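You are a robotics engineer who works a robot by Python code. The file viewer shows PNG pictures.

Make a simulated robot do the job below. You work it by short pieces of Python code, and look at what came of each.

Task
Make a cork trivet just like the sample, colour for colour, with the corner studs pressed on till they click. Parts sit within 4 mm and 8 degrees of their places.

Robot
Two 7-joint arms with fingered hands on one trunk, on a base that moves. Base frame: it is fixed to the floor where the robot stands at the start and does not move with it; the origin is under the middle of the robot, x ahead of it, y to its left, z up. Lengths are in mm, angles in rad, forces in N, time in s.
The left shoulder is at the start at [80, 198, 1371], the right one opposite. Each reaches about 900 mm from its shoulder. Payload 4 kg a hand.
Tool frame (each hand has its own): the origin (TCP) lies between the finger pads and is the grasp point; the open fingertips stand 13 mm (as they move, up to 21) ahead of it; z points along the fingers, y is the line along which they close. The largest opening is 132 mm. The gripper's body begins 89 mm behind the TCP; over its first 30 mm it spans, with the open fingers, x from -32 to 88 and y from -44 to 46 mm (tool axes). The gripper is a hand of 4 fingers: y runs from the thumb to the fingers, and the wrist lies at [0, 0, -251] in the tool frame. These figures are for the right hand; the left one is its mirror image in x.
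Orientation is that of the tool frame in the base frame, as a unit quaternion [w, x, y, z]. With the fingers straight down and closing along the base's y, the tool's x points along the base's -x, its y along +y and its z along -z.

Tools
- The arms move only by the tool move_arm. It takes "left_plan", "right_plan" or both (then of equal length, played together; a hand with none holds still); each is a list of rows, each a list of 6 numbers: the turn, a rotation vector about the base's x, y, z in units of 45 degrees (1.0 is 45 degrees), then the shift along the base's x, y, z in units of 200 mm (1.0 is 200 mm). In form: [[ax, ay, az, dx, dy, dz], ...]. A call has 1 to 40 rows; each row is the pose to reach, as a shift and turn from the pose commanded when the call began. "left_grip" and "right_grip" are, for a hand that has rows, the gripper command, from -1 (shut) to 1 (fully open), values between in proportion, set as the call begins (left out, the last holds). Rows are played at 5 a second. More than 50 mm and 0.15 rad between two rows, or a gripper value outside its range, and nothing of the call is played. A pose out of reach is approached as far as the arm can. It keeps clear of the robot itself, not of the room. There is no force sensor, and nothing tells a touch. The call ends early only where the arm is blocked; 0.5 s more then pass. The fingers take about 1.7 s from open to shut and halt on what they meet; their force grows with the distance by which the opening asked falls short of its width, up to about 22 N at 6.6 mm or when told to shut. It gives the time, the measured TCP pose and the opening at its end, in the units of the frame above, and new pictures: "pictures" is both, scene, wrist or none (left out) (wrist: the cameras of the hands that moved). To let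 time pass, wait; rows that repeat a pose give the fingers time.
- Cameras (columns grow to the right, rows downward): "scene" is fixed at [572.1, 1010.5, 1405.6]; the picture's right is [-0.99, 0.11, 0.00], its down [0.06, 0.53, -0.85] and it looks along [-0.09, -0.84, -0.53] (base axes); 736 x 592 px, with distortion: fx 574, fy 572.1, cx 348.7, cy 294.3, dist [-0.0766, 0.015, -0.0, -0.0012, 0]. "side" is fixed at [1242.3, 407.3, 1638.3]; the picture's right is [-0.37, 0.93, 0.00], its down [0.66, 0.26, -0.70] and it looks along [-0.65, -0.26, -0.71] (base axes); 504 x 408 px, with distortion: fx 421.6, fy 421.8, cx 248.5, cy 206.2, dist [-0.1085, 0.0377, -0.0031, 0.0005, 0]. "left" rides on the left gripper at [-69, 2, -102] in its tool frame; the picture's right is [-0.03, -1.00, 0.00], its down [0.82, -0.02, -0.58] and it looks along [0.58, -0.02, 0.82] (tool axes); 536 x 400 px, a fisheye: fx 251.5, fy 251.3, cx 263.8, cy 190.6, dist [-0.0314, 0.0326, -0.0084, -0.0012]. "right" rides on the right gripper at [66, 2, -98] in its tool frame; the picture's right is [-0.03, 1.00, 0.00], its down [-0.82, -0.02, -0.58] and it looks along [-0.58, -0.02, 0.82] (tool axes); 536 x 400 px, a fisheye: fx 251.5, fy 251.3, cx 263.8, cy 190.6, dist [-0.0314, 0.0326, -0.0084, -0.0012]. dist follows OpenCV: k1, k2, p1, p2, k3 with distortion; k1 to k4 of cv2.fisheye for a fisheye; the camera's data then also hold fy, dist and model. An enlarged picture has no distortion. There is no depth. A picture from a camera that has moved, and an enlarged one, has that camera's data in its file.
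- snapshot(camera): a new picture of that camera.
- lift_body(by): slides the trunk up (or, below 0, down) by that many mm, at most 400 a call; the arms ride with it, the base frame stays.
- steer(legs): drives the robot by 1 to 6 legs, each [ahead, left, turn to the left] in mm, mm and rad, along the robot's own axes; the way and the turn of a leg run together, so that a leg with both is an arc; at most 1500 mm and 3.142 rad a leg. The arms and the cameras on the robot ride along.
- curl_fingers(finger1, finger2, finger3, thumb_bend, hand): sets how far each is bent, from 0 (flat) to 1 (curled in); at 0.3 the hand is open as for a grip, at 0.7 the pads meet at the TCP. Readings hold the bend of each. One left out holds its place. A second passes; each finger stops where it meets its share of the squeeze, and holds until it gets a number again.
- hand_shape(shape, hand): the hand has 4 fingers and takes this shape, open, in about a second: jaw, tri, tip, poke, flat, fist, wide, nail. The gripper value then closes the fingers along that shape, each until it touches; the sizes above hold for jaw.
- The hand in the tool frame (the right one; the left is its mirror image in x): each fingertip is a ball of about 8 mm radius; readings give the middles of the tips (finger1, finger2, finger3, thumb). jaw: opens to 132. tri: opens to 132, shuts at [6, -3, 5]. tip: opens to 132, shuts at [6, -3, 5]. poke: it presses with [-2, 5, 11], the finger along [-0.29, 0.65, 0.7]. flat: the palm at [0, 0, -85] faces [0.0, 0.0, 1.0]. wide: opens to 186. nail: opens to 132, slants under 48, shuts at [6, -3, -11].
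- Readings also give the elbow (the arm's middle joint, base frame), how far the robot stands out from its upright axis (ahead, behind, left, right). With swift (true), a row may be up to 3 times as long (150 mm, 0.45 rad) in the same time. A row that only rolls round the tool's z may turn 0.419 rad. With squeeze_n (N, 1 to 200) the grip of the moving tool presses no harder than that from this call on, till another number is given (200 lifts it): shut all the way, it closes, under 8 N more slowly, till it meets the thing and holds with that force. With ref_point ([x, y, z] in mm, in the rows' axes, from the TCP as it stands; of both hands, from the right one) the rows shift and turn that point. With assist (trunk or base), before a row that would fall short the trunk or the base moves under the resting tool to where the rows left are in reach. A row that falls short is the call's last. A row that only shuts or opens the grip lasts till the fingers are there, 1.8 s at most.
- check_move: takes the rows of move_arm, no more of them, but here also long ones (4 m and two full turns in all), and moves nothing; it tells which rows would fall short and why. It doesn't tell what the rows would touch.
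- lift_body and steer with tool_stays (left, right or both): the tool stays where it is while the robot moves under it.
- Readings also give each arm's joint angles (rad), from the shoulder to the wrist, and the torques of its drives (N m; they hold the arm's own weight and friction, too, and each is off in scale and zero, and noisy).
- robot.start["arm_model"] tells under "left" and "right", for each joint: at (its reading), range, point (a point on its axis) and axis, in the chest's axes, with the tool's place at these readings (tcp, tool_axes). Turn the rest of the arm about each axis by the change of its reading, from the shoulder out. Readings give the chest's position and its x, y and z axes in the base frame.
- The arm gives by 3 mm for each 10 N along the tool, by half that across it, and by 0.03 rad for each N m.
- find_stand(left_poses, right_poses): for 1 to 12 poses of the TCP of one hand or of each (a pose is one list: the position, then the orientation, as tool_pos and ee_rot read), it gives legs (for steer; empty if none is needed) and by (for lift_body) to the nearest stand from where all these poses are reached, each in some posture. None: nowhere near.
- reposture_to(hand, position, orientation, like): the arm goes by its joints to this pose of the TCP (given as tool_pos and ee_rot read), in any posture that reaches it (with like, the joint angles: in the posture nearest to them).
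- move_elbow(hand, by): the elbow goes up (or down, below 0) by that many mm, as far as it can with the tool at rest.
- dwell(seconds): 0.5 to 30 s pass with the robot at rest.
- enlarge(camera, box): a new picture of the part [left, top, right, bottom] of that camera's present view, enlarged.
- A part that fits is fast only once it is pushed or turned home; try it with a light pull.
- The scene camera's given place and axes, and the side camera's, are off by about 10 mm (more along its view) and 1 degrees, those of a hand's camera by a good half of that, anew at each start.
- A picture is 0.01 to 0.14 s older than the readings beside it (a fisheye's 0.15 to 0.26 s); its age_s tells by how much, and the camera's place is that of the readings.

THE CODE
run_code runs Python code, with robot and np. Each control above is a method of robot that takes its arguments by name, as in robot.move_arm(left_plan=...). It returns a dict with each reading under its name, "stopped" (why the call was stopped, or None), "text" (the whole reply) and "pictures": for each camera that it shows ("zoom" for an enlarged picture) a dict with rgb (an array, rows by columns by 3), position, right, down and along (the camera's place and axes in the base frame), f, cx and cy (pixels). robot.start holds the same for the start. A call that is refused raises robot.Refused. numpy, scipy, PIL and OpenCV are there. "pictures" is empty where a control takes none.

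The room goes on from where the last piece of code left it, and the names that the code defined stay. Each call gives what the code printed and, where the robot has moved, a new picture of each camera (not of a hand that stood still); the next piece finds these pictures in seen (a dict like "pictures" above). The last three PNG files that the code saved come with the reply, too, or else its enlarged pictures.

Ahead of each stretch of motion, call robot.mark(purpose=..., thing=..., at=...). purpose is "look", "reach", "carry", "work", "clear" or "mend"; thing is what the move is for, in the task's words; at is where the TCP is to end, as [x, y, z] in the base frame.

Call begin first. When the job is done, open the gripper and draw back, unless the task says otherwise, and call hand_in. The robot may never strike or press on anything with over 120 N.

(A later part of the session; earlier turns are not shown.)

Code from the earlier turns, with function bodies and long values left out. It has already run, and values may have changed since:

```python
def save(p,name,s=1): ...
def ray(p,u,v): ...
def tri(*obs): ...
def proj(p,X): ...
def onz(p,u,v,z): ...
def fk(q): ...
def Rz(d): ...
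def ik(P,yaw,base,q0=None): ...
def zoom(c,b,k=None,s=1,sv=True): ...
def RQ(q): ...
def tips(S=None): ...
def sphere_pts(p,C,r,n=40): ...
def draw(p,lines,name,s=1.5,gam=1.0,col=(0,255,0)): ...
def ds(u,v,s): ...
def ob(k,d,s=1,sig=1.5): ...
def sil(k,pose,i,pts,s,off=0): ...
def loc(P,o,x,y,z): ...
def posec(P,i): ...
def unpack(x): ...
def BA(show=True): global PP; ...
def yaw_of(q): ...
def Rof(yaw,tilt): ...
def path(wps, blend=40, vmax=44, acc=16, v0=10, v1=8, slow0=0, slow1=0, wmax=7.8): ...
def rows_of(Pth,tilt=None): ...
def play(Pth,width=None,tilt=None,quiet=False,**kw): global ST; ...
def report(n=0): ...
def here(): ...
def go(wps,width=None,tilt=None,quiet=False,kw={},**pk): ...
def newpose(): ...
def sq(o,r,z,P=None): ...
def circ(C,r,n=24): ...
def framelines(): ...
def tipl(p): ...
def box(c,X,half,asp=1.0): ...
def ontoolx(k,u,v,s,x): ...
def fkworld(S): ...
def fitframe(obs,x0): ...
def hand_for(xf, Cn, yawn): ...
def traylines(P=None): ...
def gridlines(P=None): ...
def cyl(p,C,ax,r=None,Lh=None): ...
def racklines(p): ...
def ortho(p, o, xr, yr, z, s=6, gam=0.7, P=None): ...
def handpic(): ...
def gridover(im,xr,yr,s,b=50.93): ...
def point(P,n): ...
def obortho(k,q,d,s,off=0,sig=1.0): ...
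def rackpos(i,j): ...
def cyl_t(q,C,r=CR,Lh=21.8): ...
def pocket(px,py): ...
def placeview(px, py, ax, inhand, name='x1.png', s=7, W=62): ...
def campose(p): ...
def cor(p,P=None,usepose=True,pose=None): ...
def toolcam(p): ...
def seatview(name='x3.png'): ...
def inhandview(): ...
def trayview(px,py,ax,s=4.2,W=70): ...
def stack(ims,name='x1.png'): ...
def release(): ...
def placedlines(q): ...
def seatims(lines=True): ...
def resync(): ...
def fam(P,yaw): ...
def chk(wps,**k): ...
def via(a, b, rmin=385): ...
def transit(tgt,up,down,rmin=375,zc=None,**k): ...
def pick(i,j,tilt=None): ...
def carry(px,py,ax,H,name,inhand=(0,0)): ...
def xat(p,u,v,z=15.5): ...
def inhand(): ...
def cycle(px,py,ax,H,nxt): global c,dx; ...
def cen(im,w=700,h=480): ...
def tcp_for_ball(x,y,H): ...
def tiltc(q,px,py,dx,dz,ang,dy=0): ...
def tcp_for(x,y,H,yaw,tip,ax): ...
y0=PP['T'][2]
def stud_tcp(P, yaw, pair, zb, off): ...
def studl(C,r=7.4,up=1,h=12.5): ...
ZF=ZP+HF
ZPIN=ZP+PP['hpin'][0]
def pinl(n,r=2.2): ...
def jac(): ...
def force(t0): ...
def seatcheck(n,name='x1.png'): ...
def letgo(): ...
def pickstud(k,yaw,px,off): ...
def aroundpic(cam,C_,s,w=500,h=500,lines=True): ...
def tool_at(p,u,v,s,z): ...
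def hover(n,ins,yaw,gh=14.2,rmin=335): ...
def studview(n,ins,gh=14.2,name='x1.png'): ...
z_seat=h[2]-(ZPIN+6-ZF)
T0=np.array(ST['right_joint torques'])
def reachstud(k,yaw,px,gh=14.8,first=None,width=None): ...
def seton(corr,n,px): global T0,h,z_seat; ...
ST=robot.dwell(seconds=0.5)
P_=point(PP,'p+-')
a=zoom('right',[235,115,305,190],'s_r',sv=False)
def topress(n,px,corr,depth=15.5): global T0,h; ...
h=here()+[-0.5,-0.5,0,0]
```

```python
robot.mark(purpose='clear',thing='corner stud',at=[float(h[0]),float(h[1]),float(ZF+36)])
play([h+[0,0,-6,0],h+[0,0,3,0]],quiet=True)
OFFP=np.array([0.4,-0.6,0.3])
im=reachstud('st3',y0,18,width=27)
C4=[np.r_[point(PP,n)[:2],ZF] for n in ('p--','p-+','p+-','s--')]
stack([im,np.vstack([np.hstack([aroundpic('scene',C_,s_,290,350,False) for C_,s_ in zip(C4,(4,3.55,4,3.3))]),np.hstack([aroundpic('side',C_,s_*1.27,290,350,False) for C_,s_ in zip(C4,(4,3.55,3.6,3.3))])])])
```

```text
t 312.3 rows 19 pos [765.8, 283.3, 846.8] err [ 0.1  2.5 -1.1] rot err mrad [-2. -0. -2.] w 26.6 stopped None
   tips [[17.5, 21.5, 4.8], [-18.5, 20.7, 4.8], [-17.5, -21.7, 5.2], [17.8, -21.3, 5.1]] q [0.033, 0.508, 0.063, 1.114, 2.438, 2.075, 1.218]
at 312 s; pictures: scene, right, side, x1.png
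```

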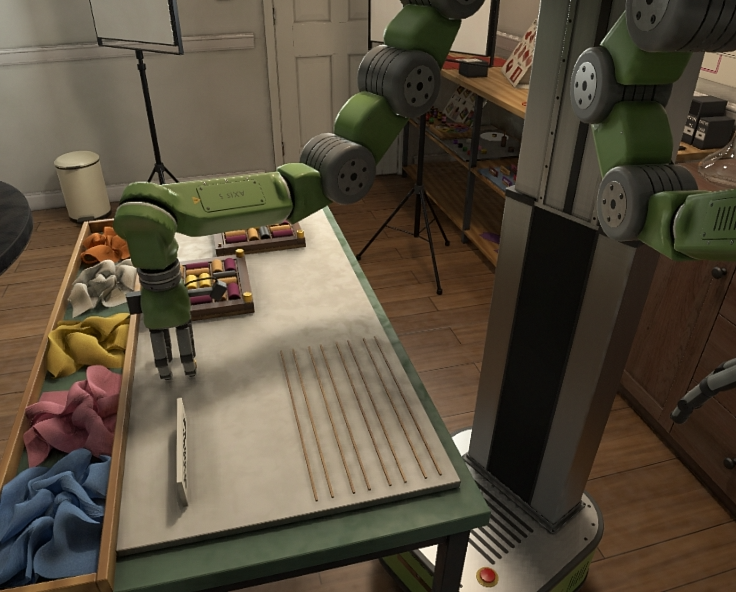

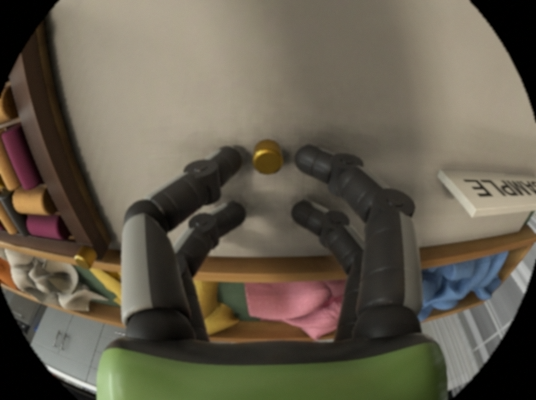

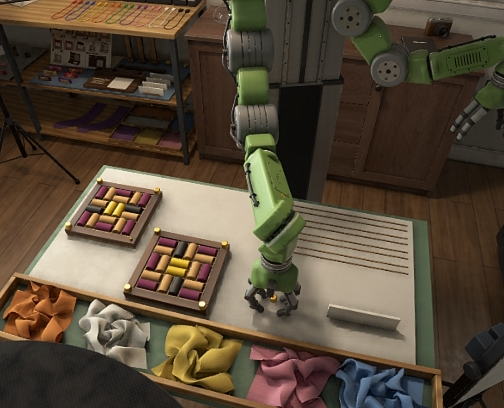

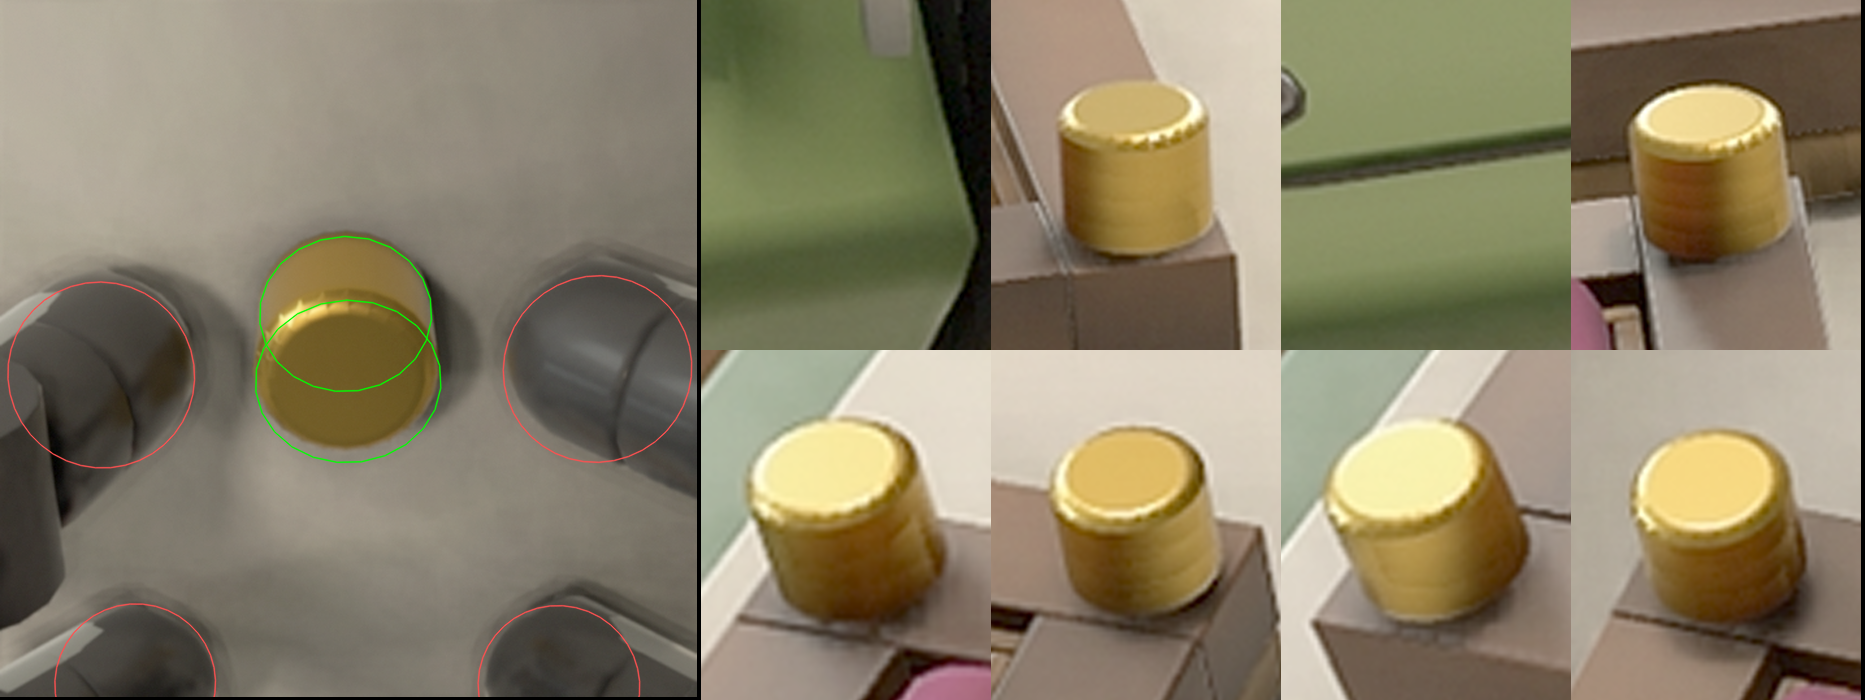

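```python
play([here()],width=0,squeeze_n=14)
ft=np.array(ST['right_fingertips']);assert ft[0,1]-ft[3,1]>22
OFFS=np.array([0.4,-0.6,-0.3])
ins=np.array([18.4,(ft[0,1]+ft[3,1])/2]);hover('++',ins,y0,14.4);studview('++',ins,14.4)
```

```text
t 313.4 rows 1 pos [765.8, 283.3, 846.8] err [ 0.1  2.5 -1.1] rot err mrad [-0.  2. -2.] w 9.1 stopped None
   tips [[17.9, 15.7, 4.9], [-18.0, 8.2, 5.6], [-18.1, -9.2, 5.4], [18.2, -14.6, 4.6]] q [0.033, 0.508, 0.063, 1.114, 2.438, 2.075, 1.218]
t 317.0 rows 14 pos [750.1, -98.0, 882.1] err [ 0.9 -1.  -1. ] rot err mrad [-0.  2. -2.] w 8.3 stopped None
   tips [[17.5, 12.8, 5.1], [-18.4, 4.4, 4.2], [-18.3, -5.9, 4.7], [18.5, -13.1, 4.9]] q [0.829, 0.197, 0.346, 1.325, 2.244, 2.381, 0.229]
at 317 s; pictures: scene, right, side, x1.png
```

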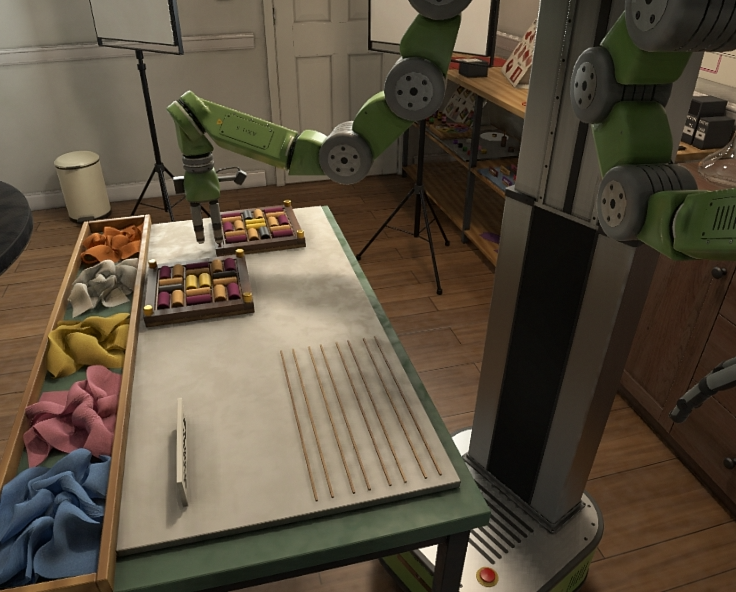

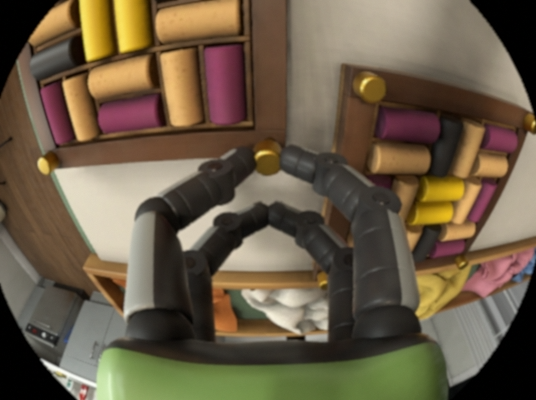

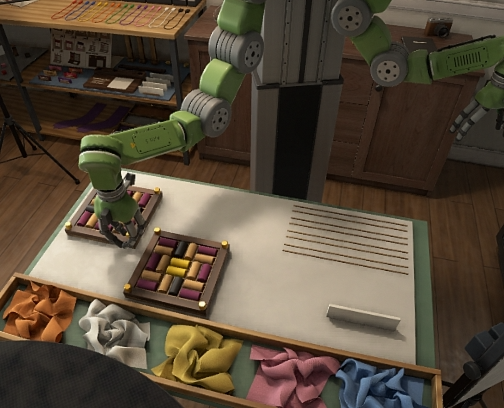

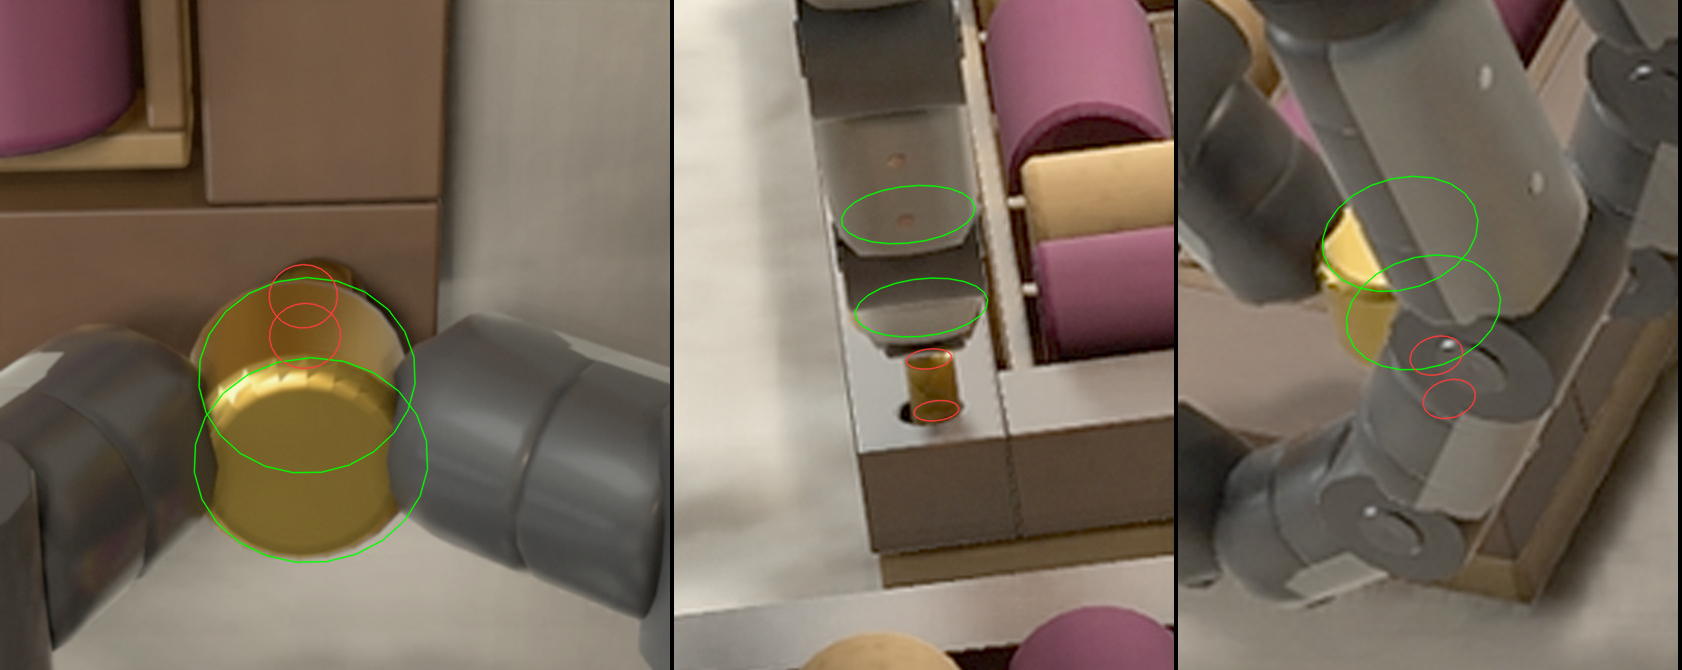

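```python
z_seat=here()[2]-(ZPIN+6-ZF);T0=np.array(ST['right_joint torques'])
h=here()+[-0.3,0.5,0,0]
play([np.r_[h[:2],z,y0] for z in z_seat+np.array([11.5,9.5,9.5])])
studview('++',ins,14.4)
```

```text
t 317.7 rows 3 pos [749.2, -95.7, 877.6] err [ 0.3  0.8 -1. ] rot err mrad [-0.  2. -2.] w 8.3 stopped None
   tips [[17.5, 12.8, 5.1], [-18.4, 4.4, 4.2], [-18.3, -5.9, 4.7], [18.5, -13.1, 4.9]] q [0.829, 0.197, 0.335, 1.325, 2.258, 2.361, 0.243]
at 318 s; pictures: scene, right, side, x1.png
```

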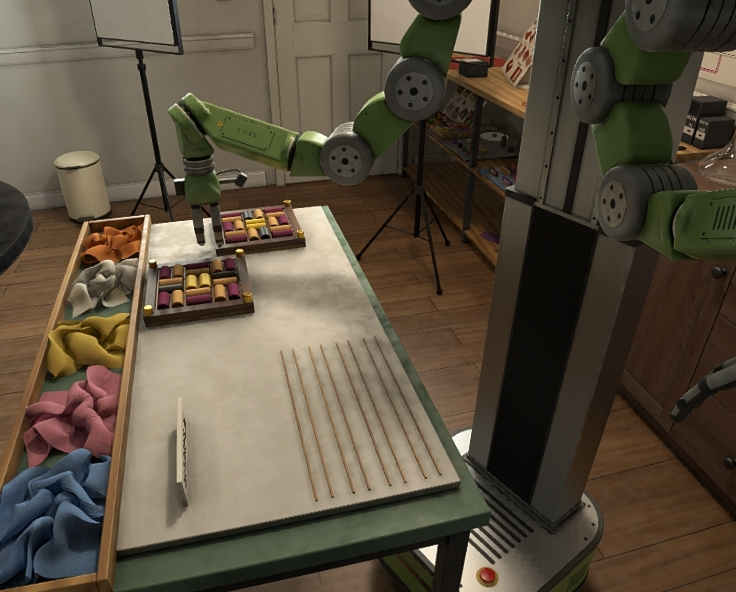

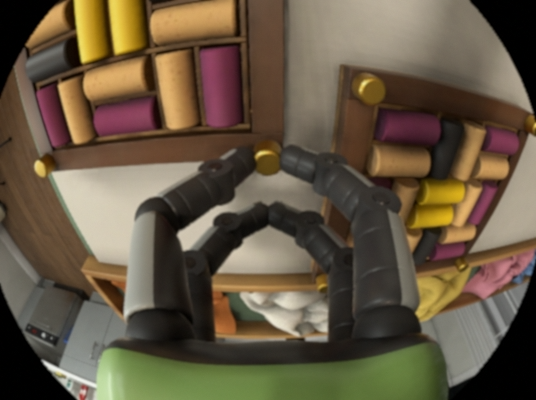

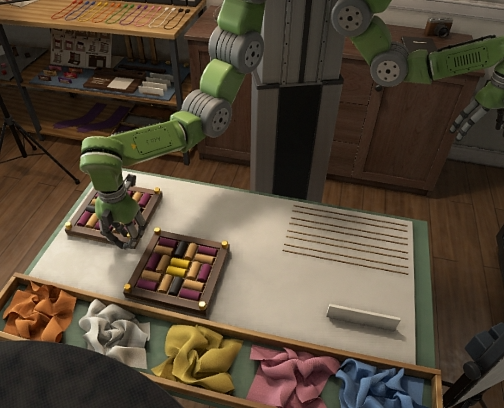

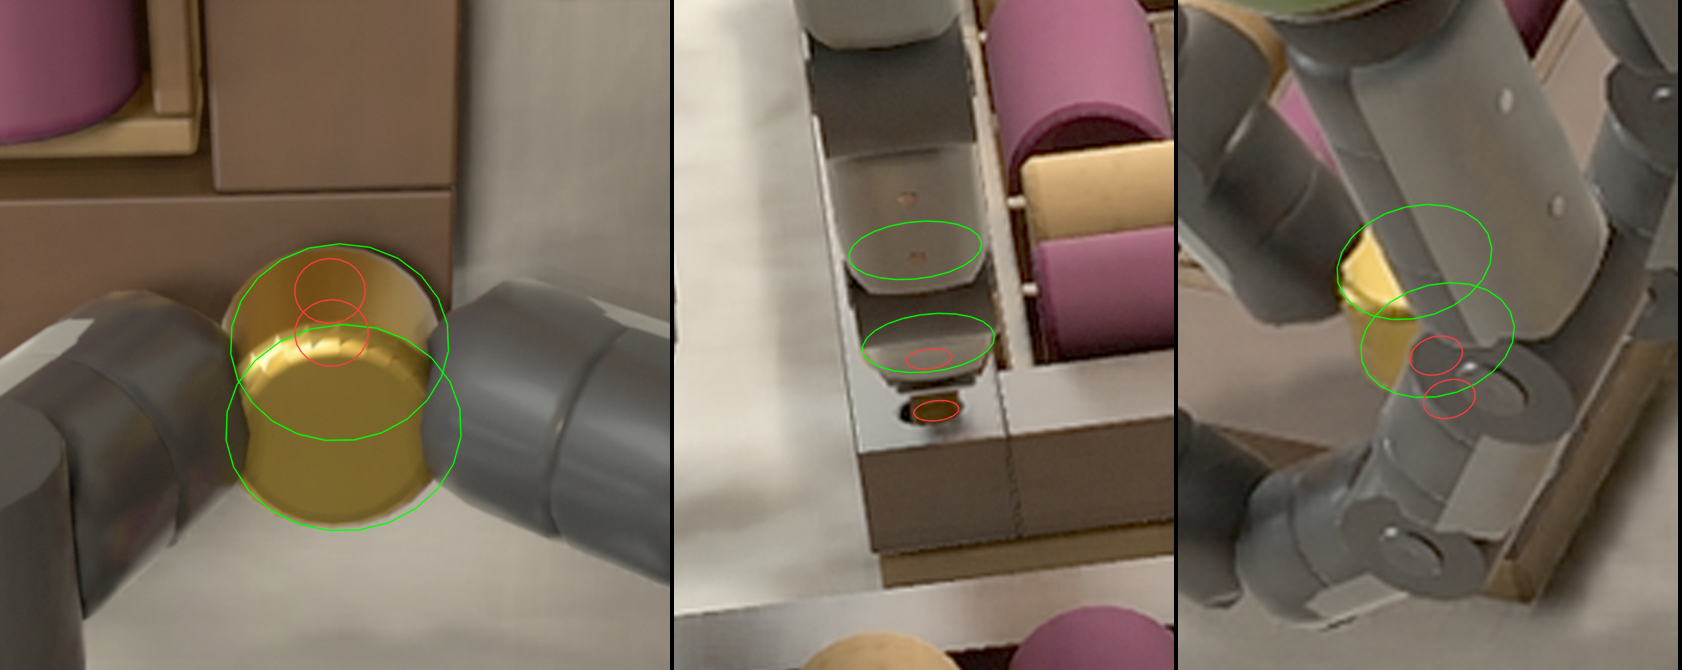

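```python
import inspect
print(here(), h, z_seat)
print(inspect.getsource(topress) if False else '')
robot.mark(purpose='carry',thing='corner stud',at=[float(h[0]),float(h[1]),float(z_seat)])
play([np.r_[h[:2],z,y0] for z in z_seat+np.array([7,4,1.5,0])]); force(T0)
report()
seatcheck('++')
```

```text
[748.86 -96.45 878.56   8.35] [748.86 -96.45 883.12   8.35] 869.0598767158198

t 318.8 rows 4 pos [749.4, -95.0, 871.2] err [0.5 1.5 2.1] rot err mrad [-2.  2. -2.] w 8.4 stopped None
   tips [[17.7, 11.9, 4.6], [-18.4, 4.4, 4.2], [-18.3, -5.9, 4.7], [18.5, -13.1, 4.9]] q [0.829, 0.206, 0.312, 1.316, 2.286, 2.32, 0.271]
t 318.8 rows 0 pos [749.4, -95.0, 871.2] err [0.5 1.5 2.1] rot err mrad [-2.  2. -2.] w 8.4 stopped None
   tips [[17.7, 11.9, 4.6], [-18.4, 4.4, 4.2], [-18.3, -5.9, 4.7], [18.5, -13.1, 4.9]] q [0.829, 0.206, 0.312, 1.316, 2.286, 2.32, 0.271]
at 319 s; pictures: scene, right, side, x1.png
```

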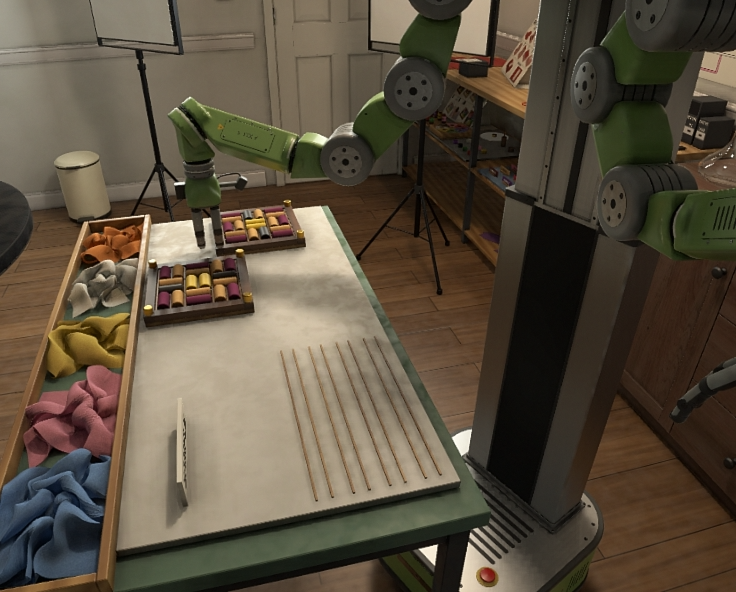

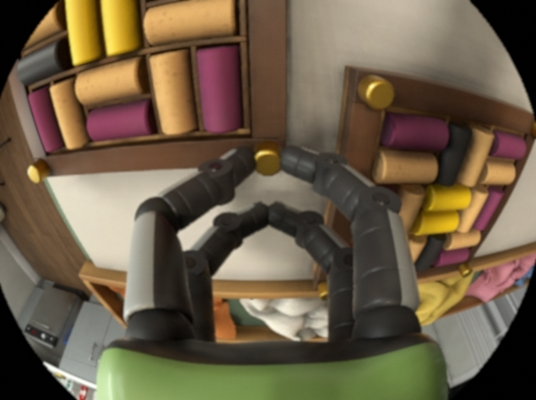

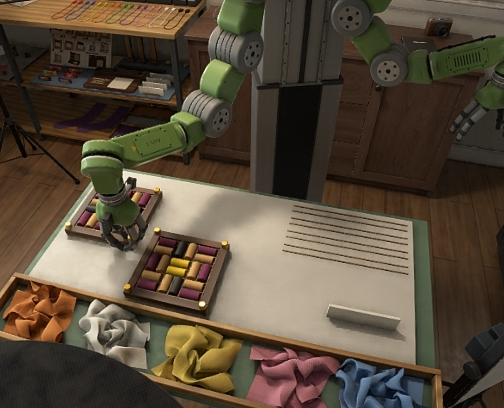

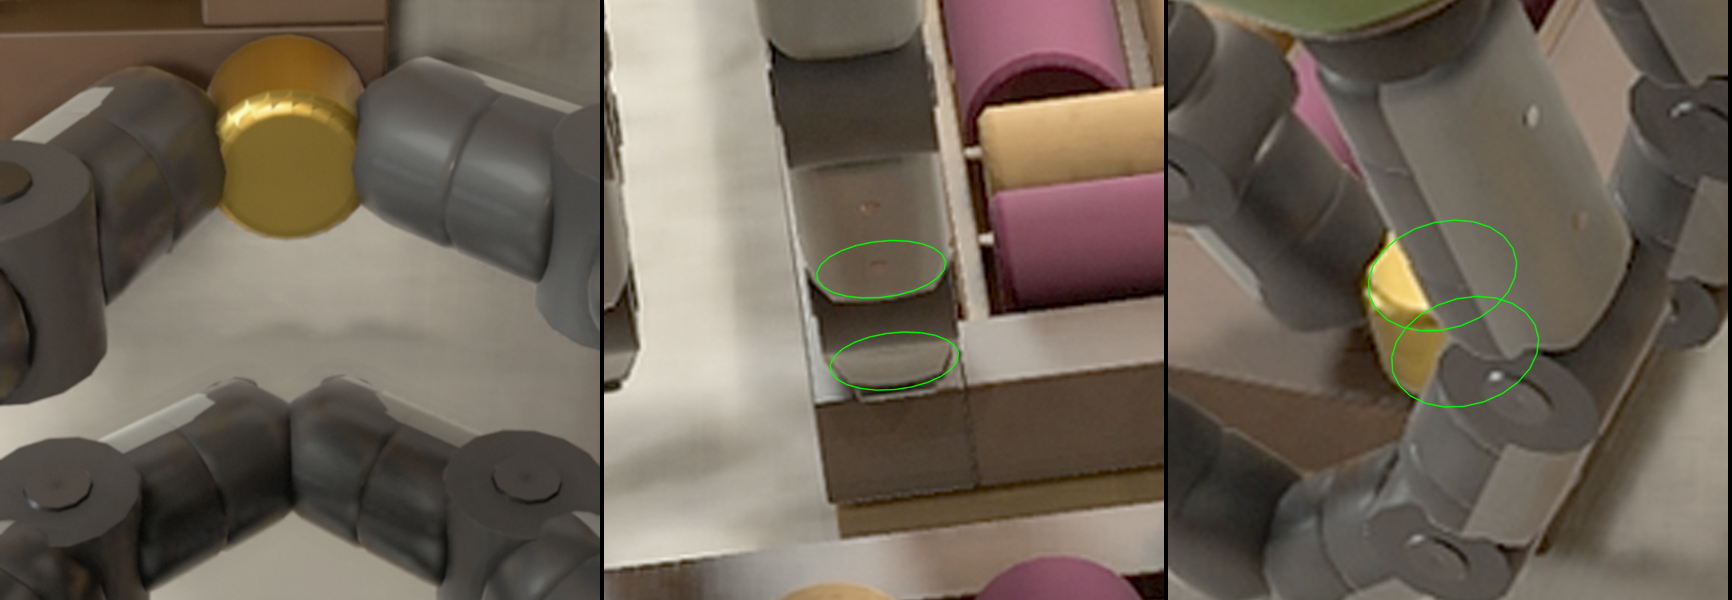

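```python
print(force(T0))
import dis
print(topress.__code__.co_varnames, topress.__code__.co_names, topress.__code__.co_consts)
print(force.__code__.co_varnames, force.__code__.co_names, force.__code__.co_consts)
```

```text
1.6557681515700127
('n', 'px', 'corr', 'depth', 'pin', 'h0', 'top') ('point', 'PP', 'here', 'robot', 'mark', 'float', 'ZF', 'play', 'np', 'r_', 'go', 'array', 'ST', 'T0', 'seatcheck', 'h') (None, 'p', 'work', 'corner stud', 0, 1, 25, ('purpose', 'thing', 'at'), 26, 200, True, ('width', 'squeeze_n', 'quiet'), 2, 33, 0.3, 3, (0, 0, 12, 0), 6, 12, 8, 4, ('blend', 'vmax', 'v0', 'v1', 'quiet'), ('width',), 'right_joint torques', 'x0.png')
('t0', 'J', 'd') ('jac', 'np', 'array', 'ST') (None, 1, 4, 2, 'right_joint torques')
at 319 s; pictures: none, as the robot has not moved
```

```python
topress('++',18,np.array([0,0]))
print(h)
```

```text
t 322.7 rows 1 pos [747.9, -96.7, 888.1] err [-1.  -0.2  0.4] rot err mrad [-0.  2. -2.] w 0.0 stopped None
   tips [[18.3, 5.5, 4.4], [-17.7, 4.9, 5.1], [-17.2, -5.1, 4.7], [18.3, -4.6, 5.8]] q [0.829, 0.19, 0.361, 1.33, 2.227, 2.405, 0.211]
[748.86 -96.45 887.66   8.35]
at 323 s; pictures: scene, right, side, x0.png
```

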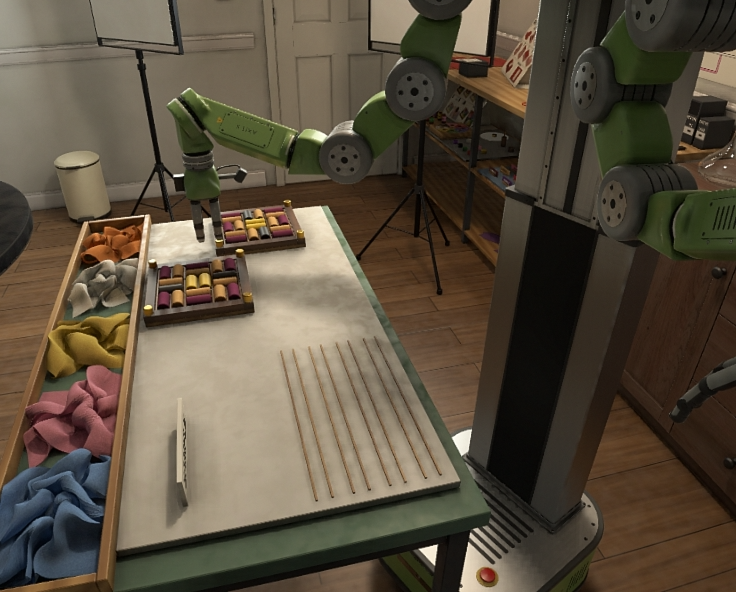

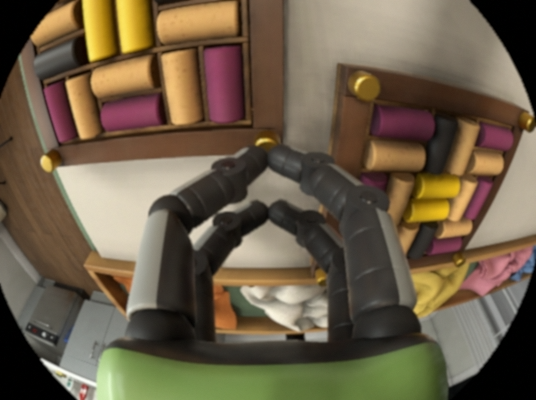

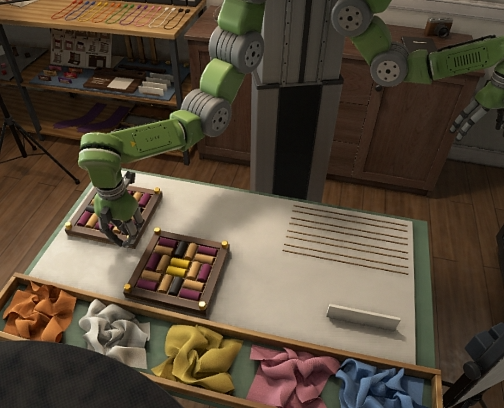

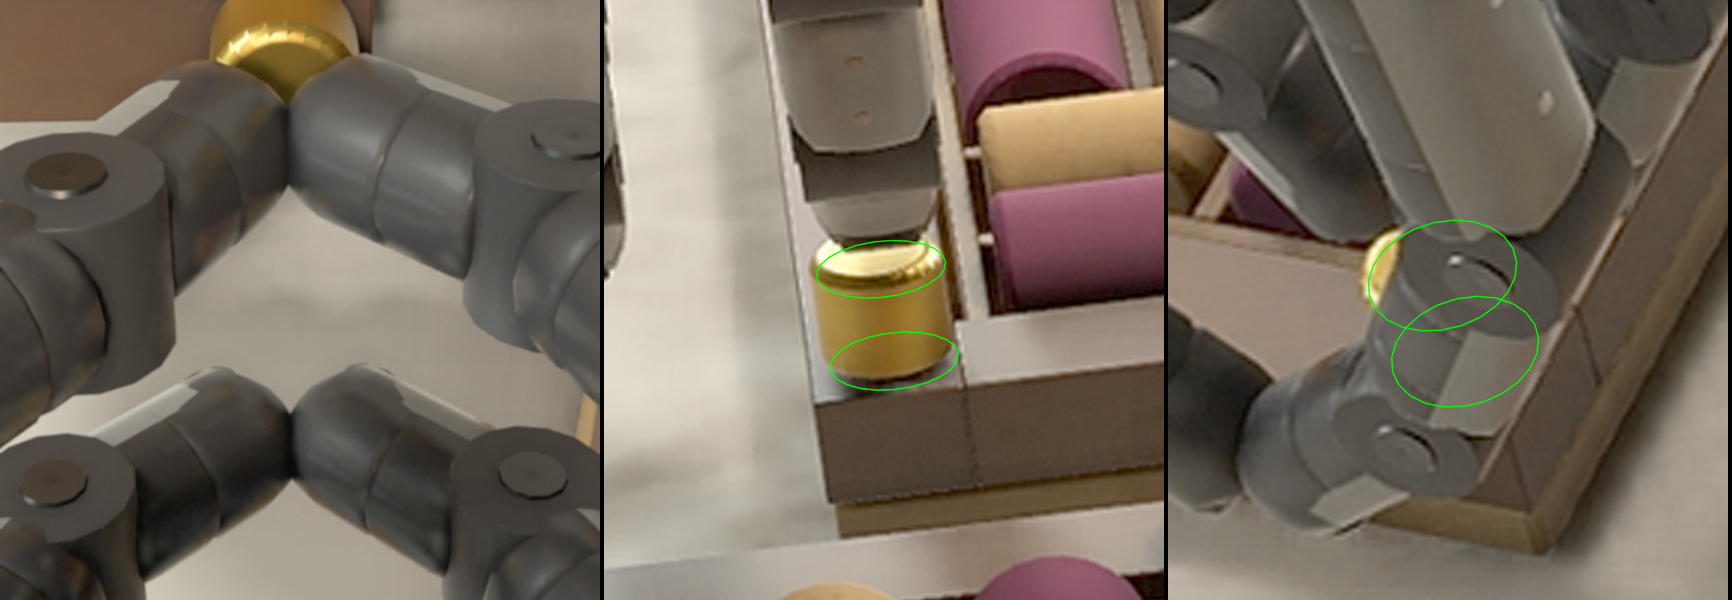

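```python
robot.mark(purpose='work',thing='corner stud',at=[float(h[0]),float(h[1]),float(h[2]-16)])
play([h+[0,0,-d,0] for d in (4.5,8.5,12.5,16)]); print(force(T0)); seatcheck('++')
```

```text
t 323.8 rows 4 pos [748.2, -95.7, 882.0] err [-0.7  0.8 10.3] rot err mrad [-4. -0. -4.] w 0.0 stopped None
   tips [[18.3, 5.5, 4.4], [-17.5, 4.5, 4.9], [-17.2, -5.1, 4.7], [18.3, -4.6, 5.8]] q [0.827, 0.206, 0.335, 1.316, 2.255, 2.361, 0.244]
13.185018752249453
at 324 s; pictures: scene, right, side, x1.png
```

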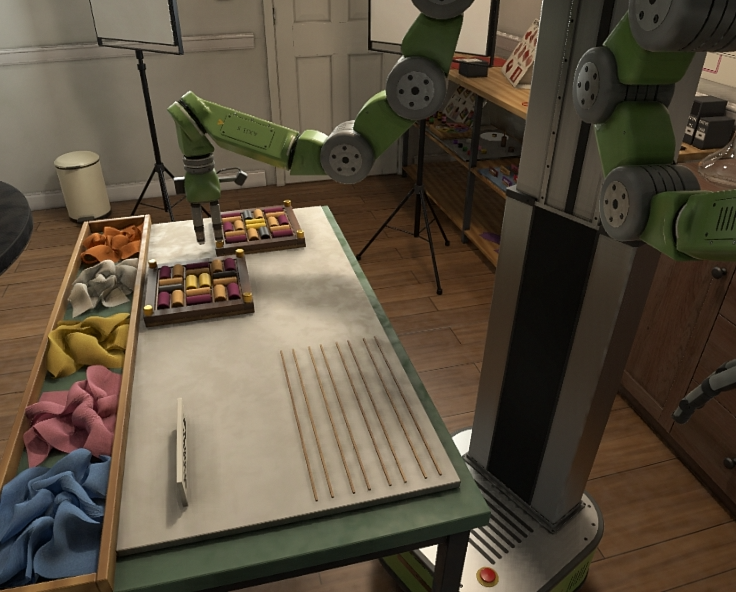

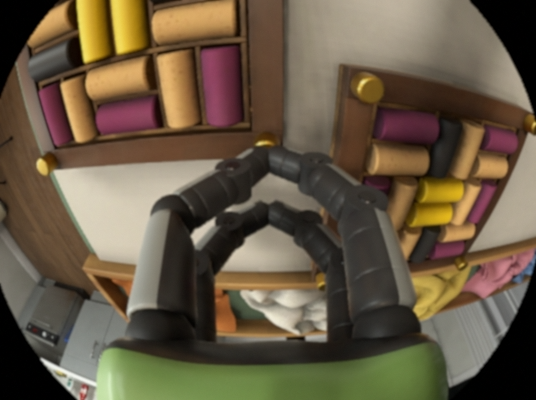

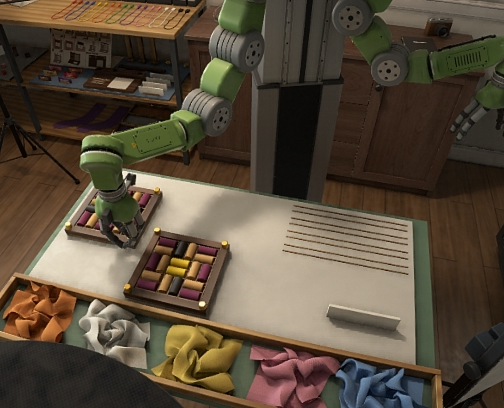

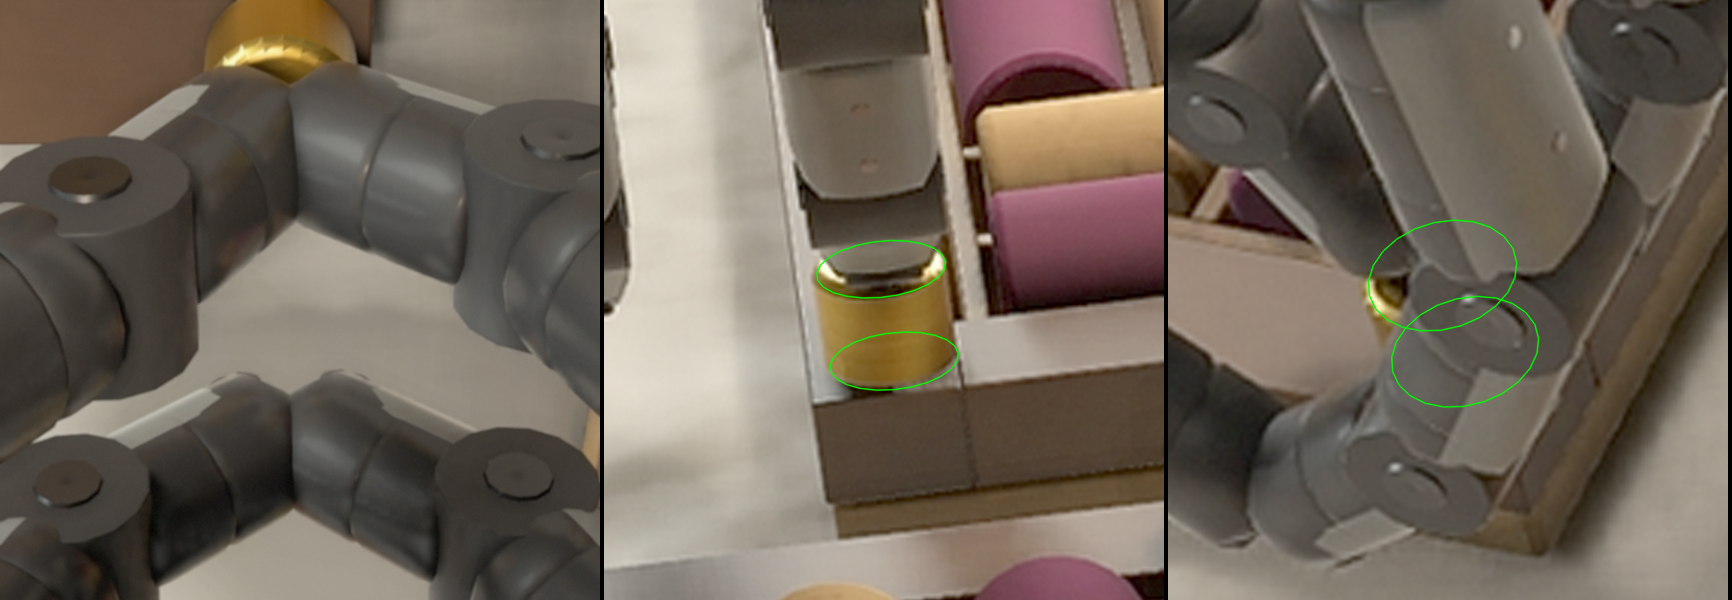

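```python
robot.mark(purpose='work',thing='corner stud',at=[float(h[0]),float(h[1]),float(z_seat+4)])
play([h+[0,0,-8,0],h+[0,0,-1,0]],quiet=True)
play([h+[0,0,-1,0],h+[0,0,-1,0],h+[0,0,-6,0],h+[0,0,-13,0],np.r_[h[:2],z_seat+0.5,y0]],width=28,quiet=True)
play([np.r_[h[:2],z_seat+0.5,y0]],width=0,squeeze_n=8)
T0=np.array(ST['right_joint torques'])
seatcheck('++')
import shutil; shutil.copy('x1.png','x0.png')
play([np.r_[h[:2],z_seat+2.5,y0],np.r_[h[:2],z_seat+4.5,y0]]); print(force(T0))
robot.dwell(seconds=0.5) if False else None
seatcheck('++')
```

```text
t 328.0 rows 1 pos [748.2, -95.5, 869.8] err [-0.7  1.   0.2] rot err mrad [-0.  2.  0.] w 11.2 stopped None
   tips [[18.3, 15.2, 5.0], [-17.6, 9.2, 4.8], [-18.6, -10.2, 4.8], [17.9, -16.3, 5.5]] q [0.829, 0.204, 0.314, 1.318, 2.286, 2.321, 0.271]
t 328.8 rows 2 pos [748.8, -95.2, 872.1] err [-0.1  1.3 -1.5] rot err mrad [ 2.  0. -4.] w 8.7 stopped None
   tips [[18.1, 12.8, 5.2], [-18.5, 5.6, 3.8], [-18.1, -6.1, 3.5], [18.0, -14.5, 4.5]] q [0.829, 0.199, 0.321, 1.323, 2.279, 2.334, 0.262]
-2.893994073605423
at 329 s; pictures: scene, right, side, x0.png, x1.png
```

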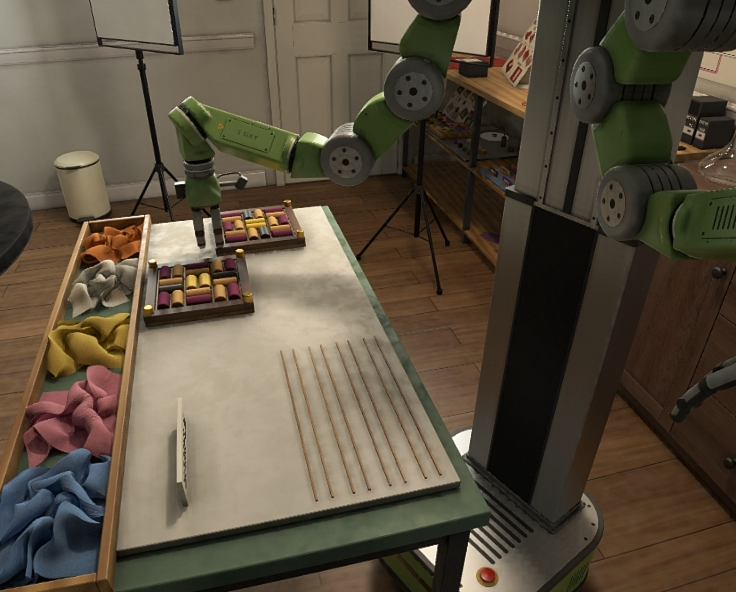

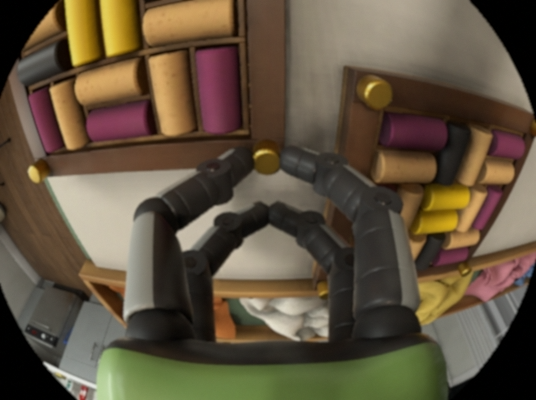

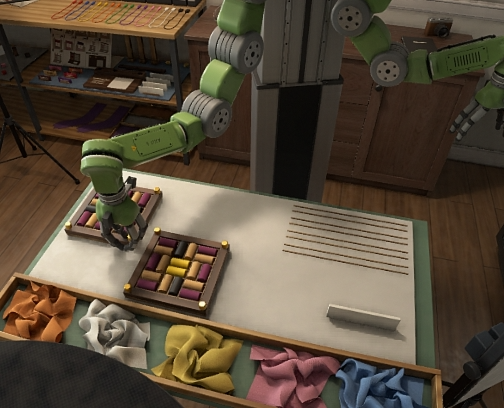

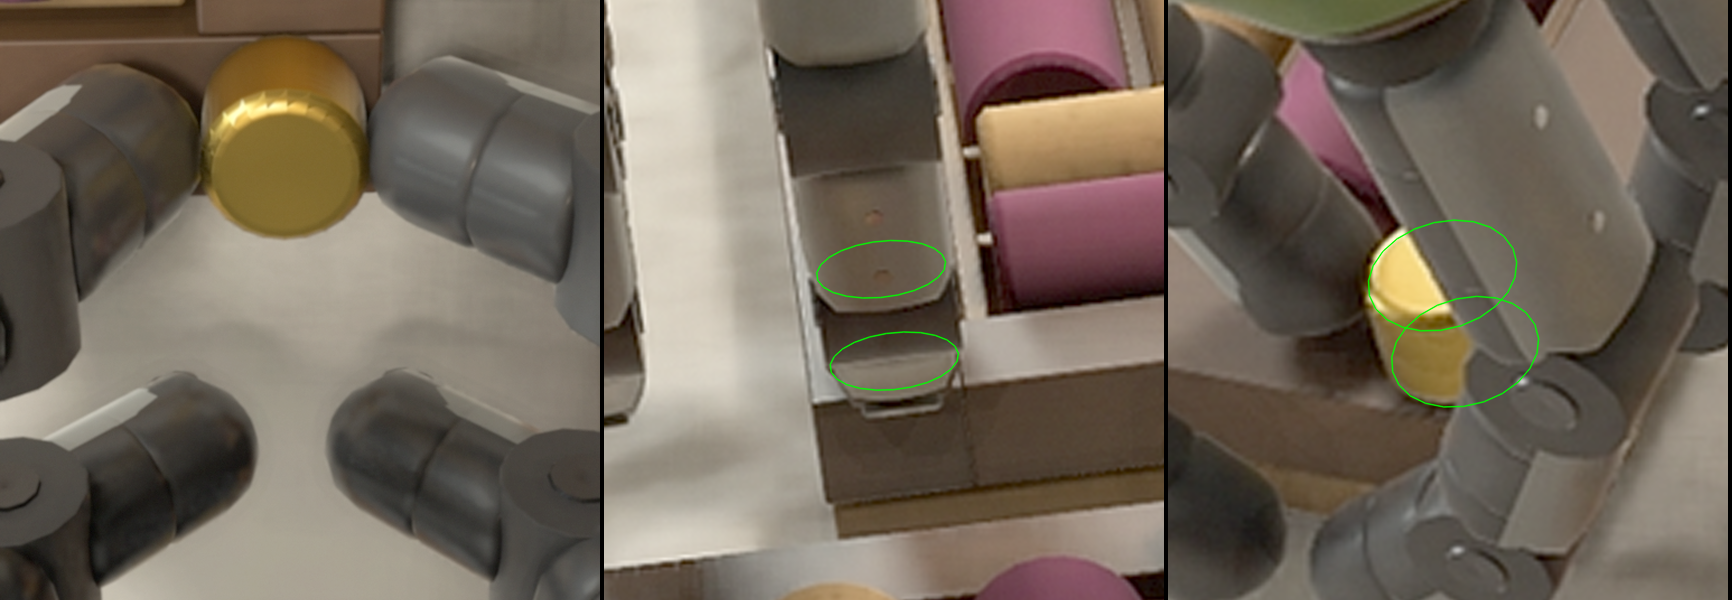

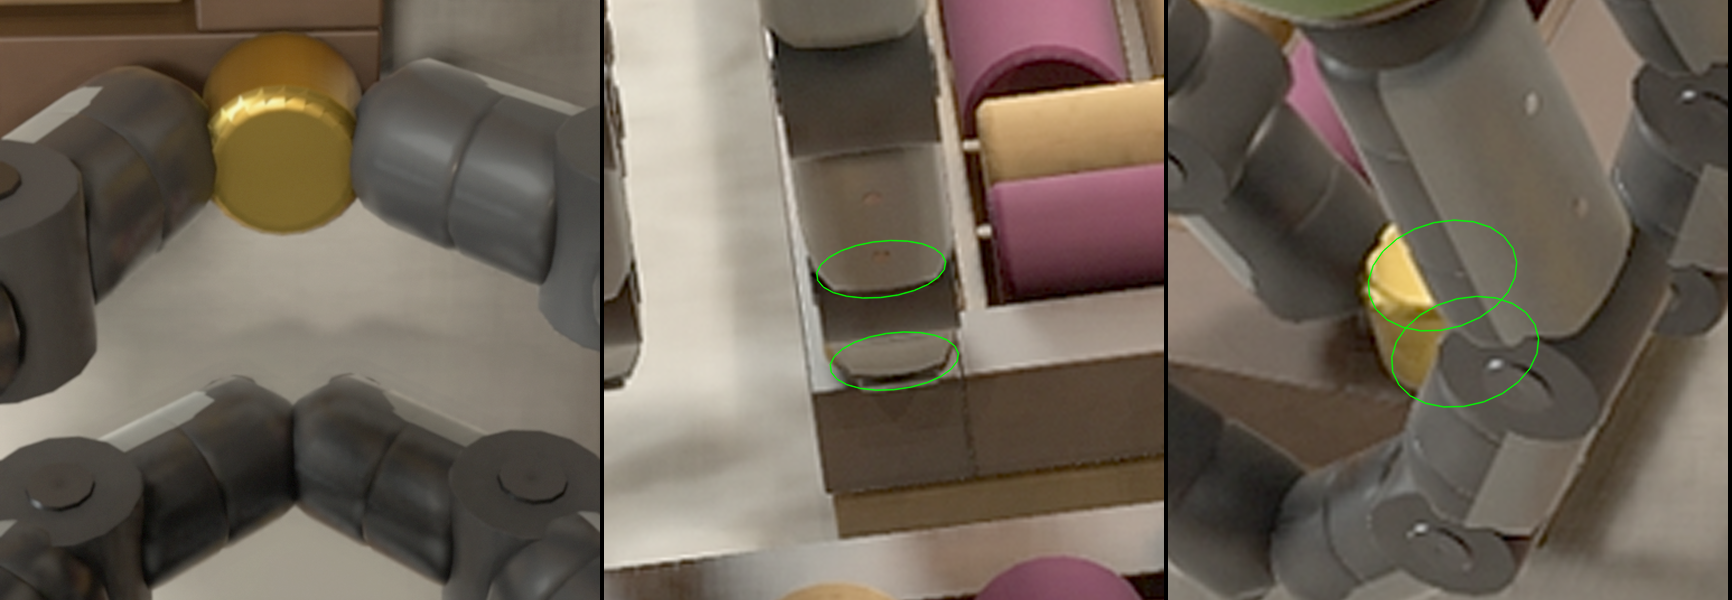

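```python
tgt=np.array([650.,-200,1030,y0])
robot.mark(purpose='clear',thing='corner stud',at=[650,-200,1030])
play([np.r_[h[:2],z_seat+2,y0],np.r_[h[:2],z_seat+0.3,y0]],quiet=True)
play([np.r_[h[:2],z_seat+0.3,y0]],width=32,squeeze_n=200,quiet=True)
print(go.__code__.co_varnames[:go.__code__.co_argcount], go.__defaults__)
go([np.r_[h[:2],z_seat+65,y0],tgt],width=132,blend=30)
```

```text
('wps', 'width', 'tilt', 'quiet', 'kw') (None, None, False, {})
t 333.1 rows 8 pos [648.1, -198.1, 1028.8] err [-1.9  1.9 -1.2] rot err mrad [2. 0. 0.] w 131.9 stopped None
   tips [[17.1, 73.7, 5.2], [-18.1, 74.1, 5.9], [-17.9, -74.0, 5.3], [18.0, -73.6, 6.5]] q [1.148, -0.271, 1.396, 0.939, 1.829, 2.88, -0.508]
at 333 s; pictures: scene, right, side
```

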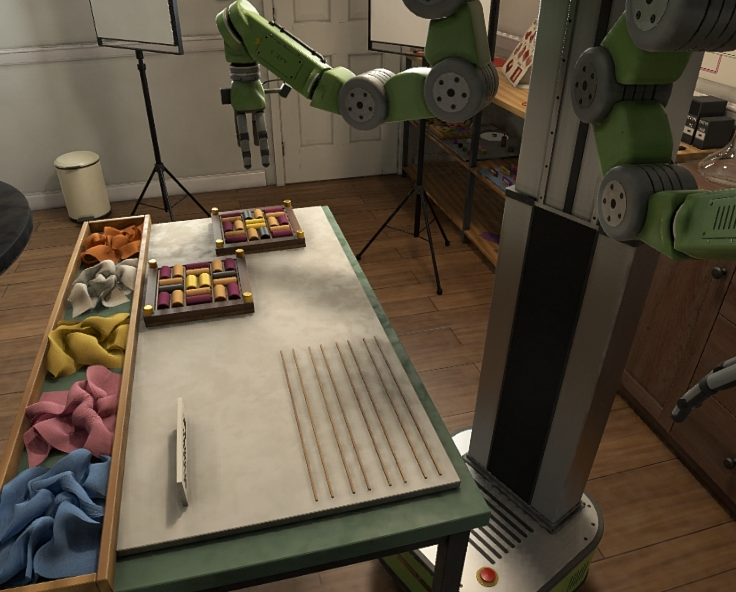

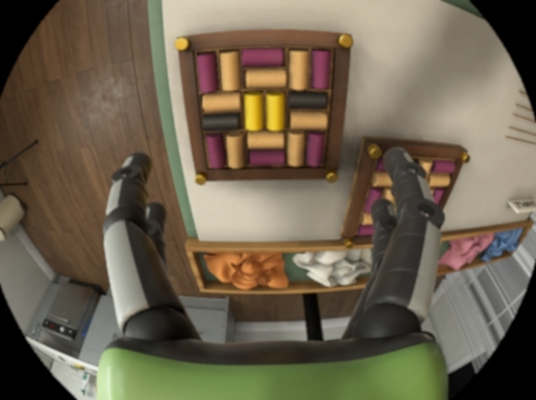

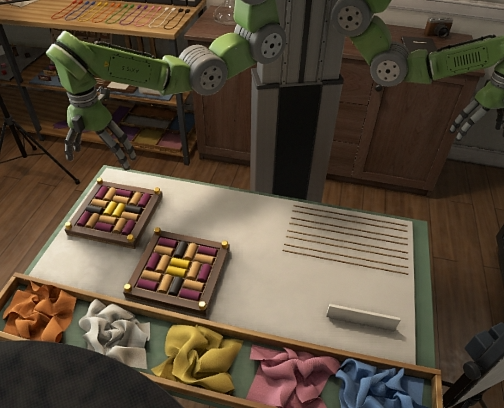

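```python
from PIL import Image
a=robot.enlarge(camera='right',box=[165,20,365,200])['pictures']['zoom']['rgb']
b=robot.enlarge(camera='side',box=[55,170,245,325])['pictures']['zoom']['rgb']
c=robot.enlarge(camera='scene',box=[135,190,315,335])['pictures']['zoom']['rgb']
for n,i in (('f0',a),('f1',b),('f2',c)):
    im=Image.fromarray(np.asarray(i).astype('uint8')); print(im.size); im=im.resize((int(im.width*1.6),int(im.height*1.6)),Image.LANCZOS); im.save(n+'.png')
```

```text
(536, 536)
(504, 408)
(736, 589)
at 333 s; pictures: f0.png, f1.png, f2.png
```

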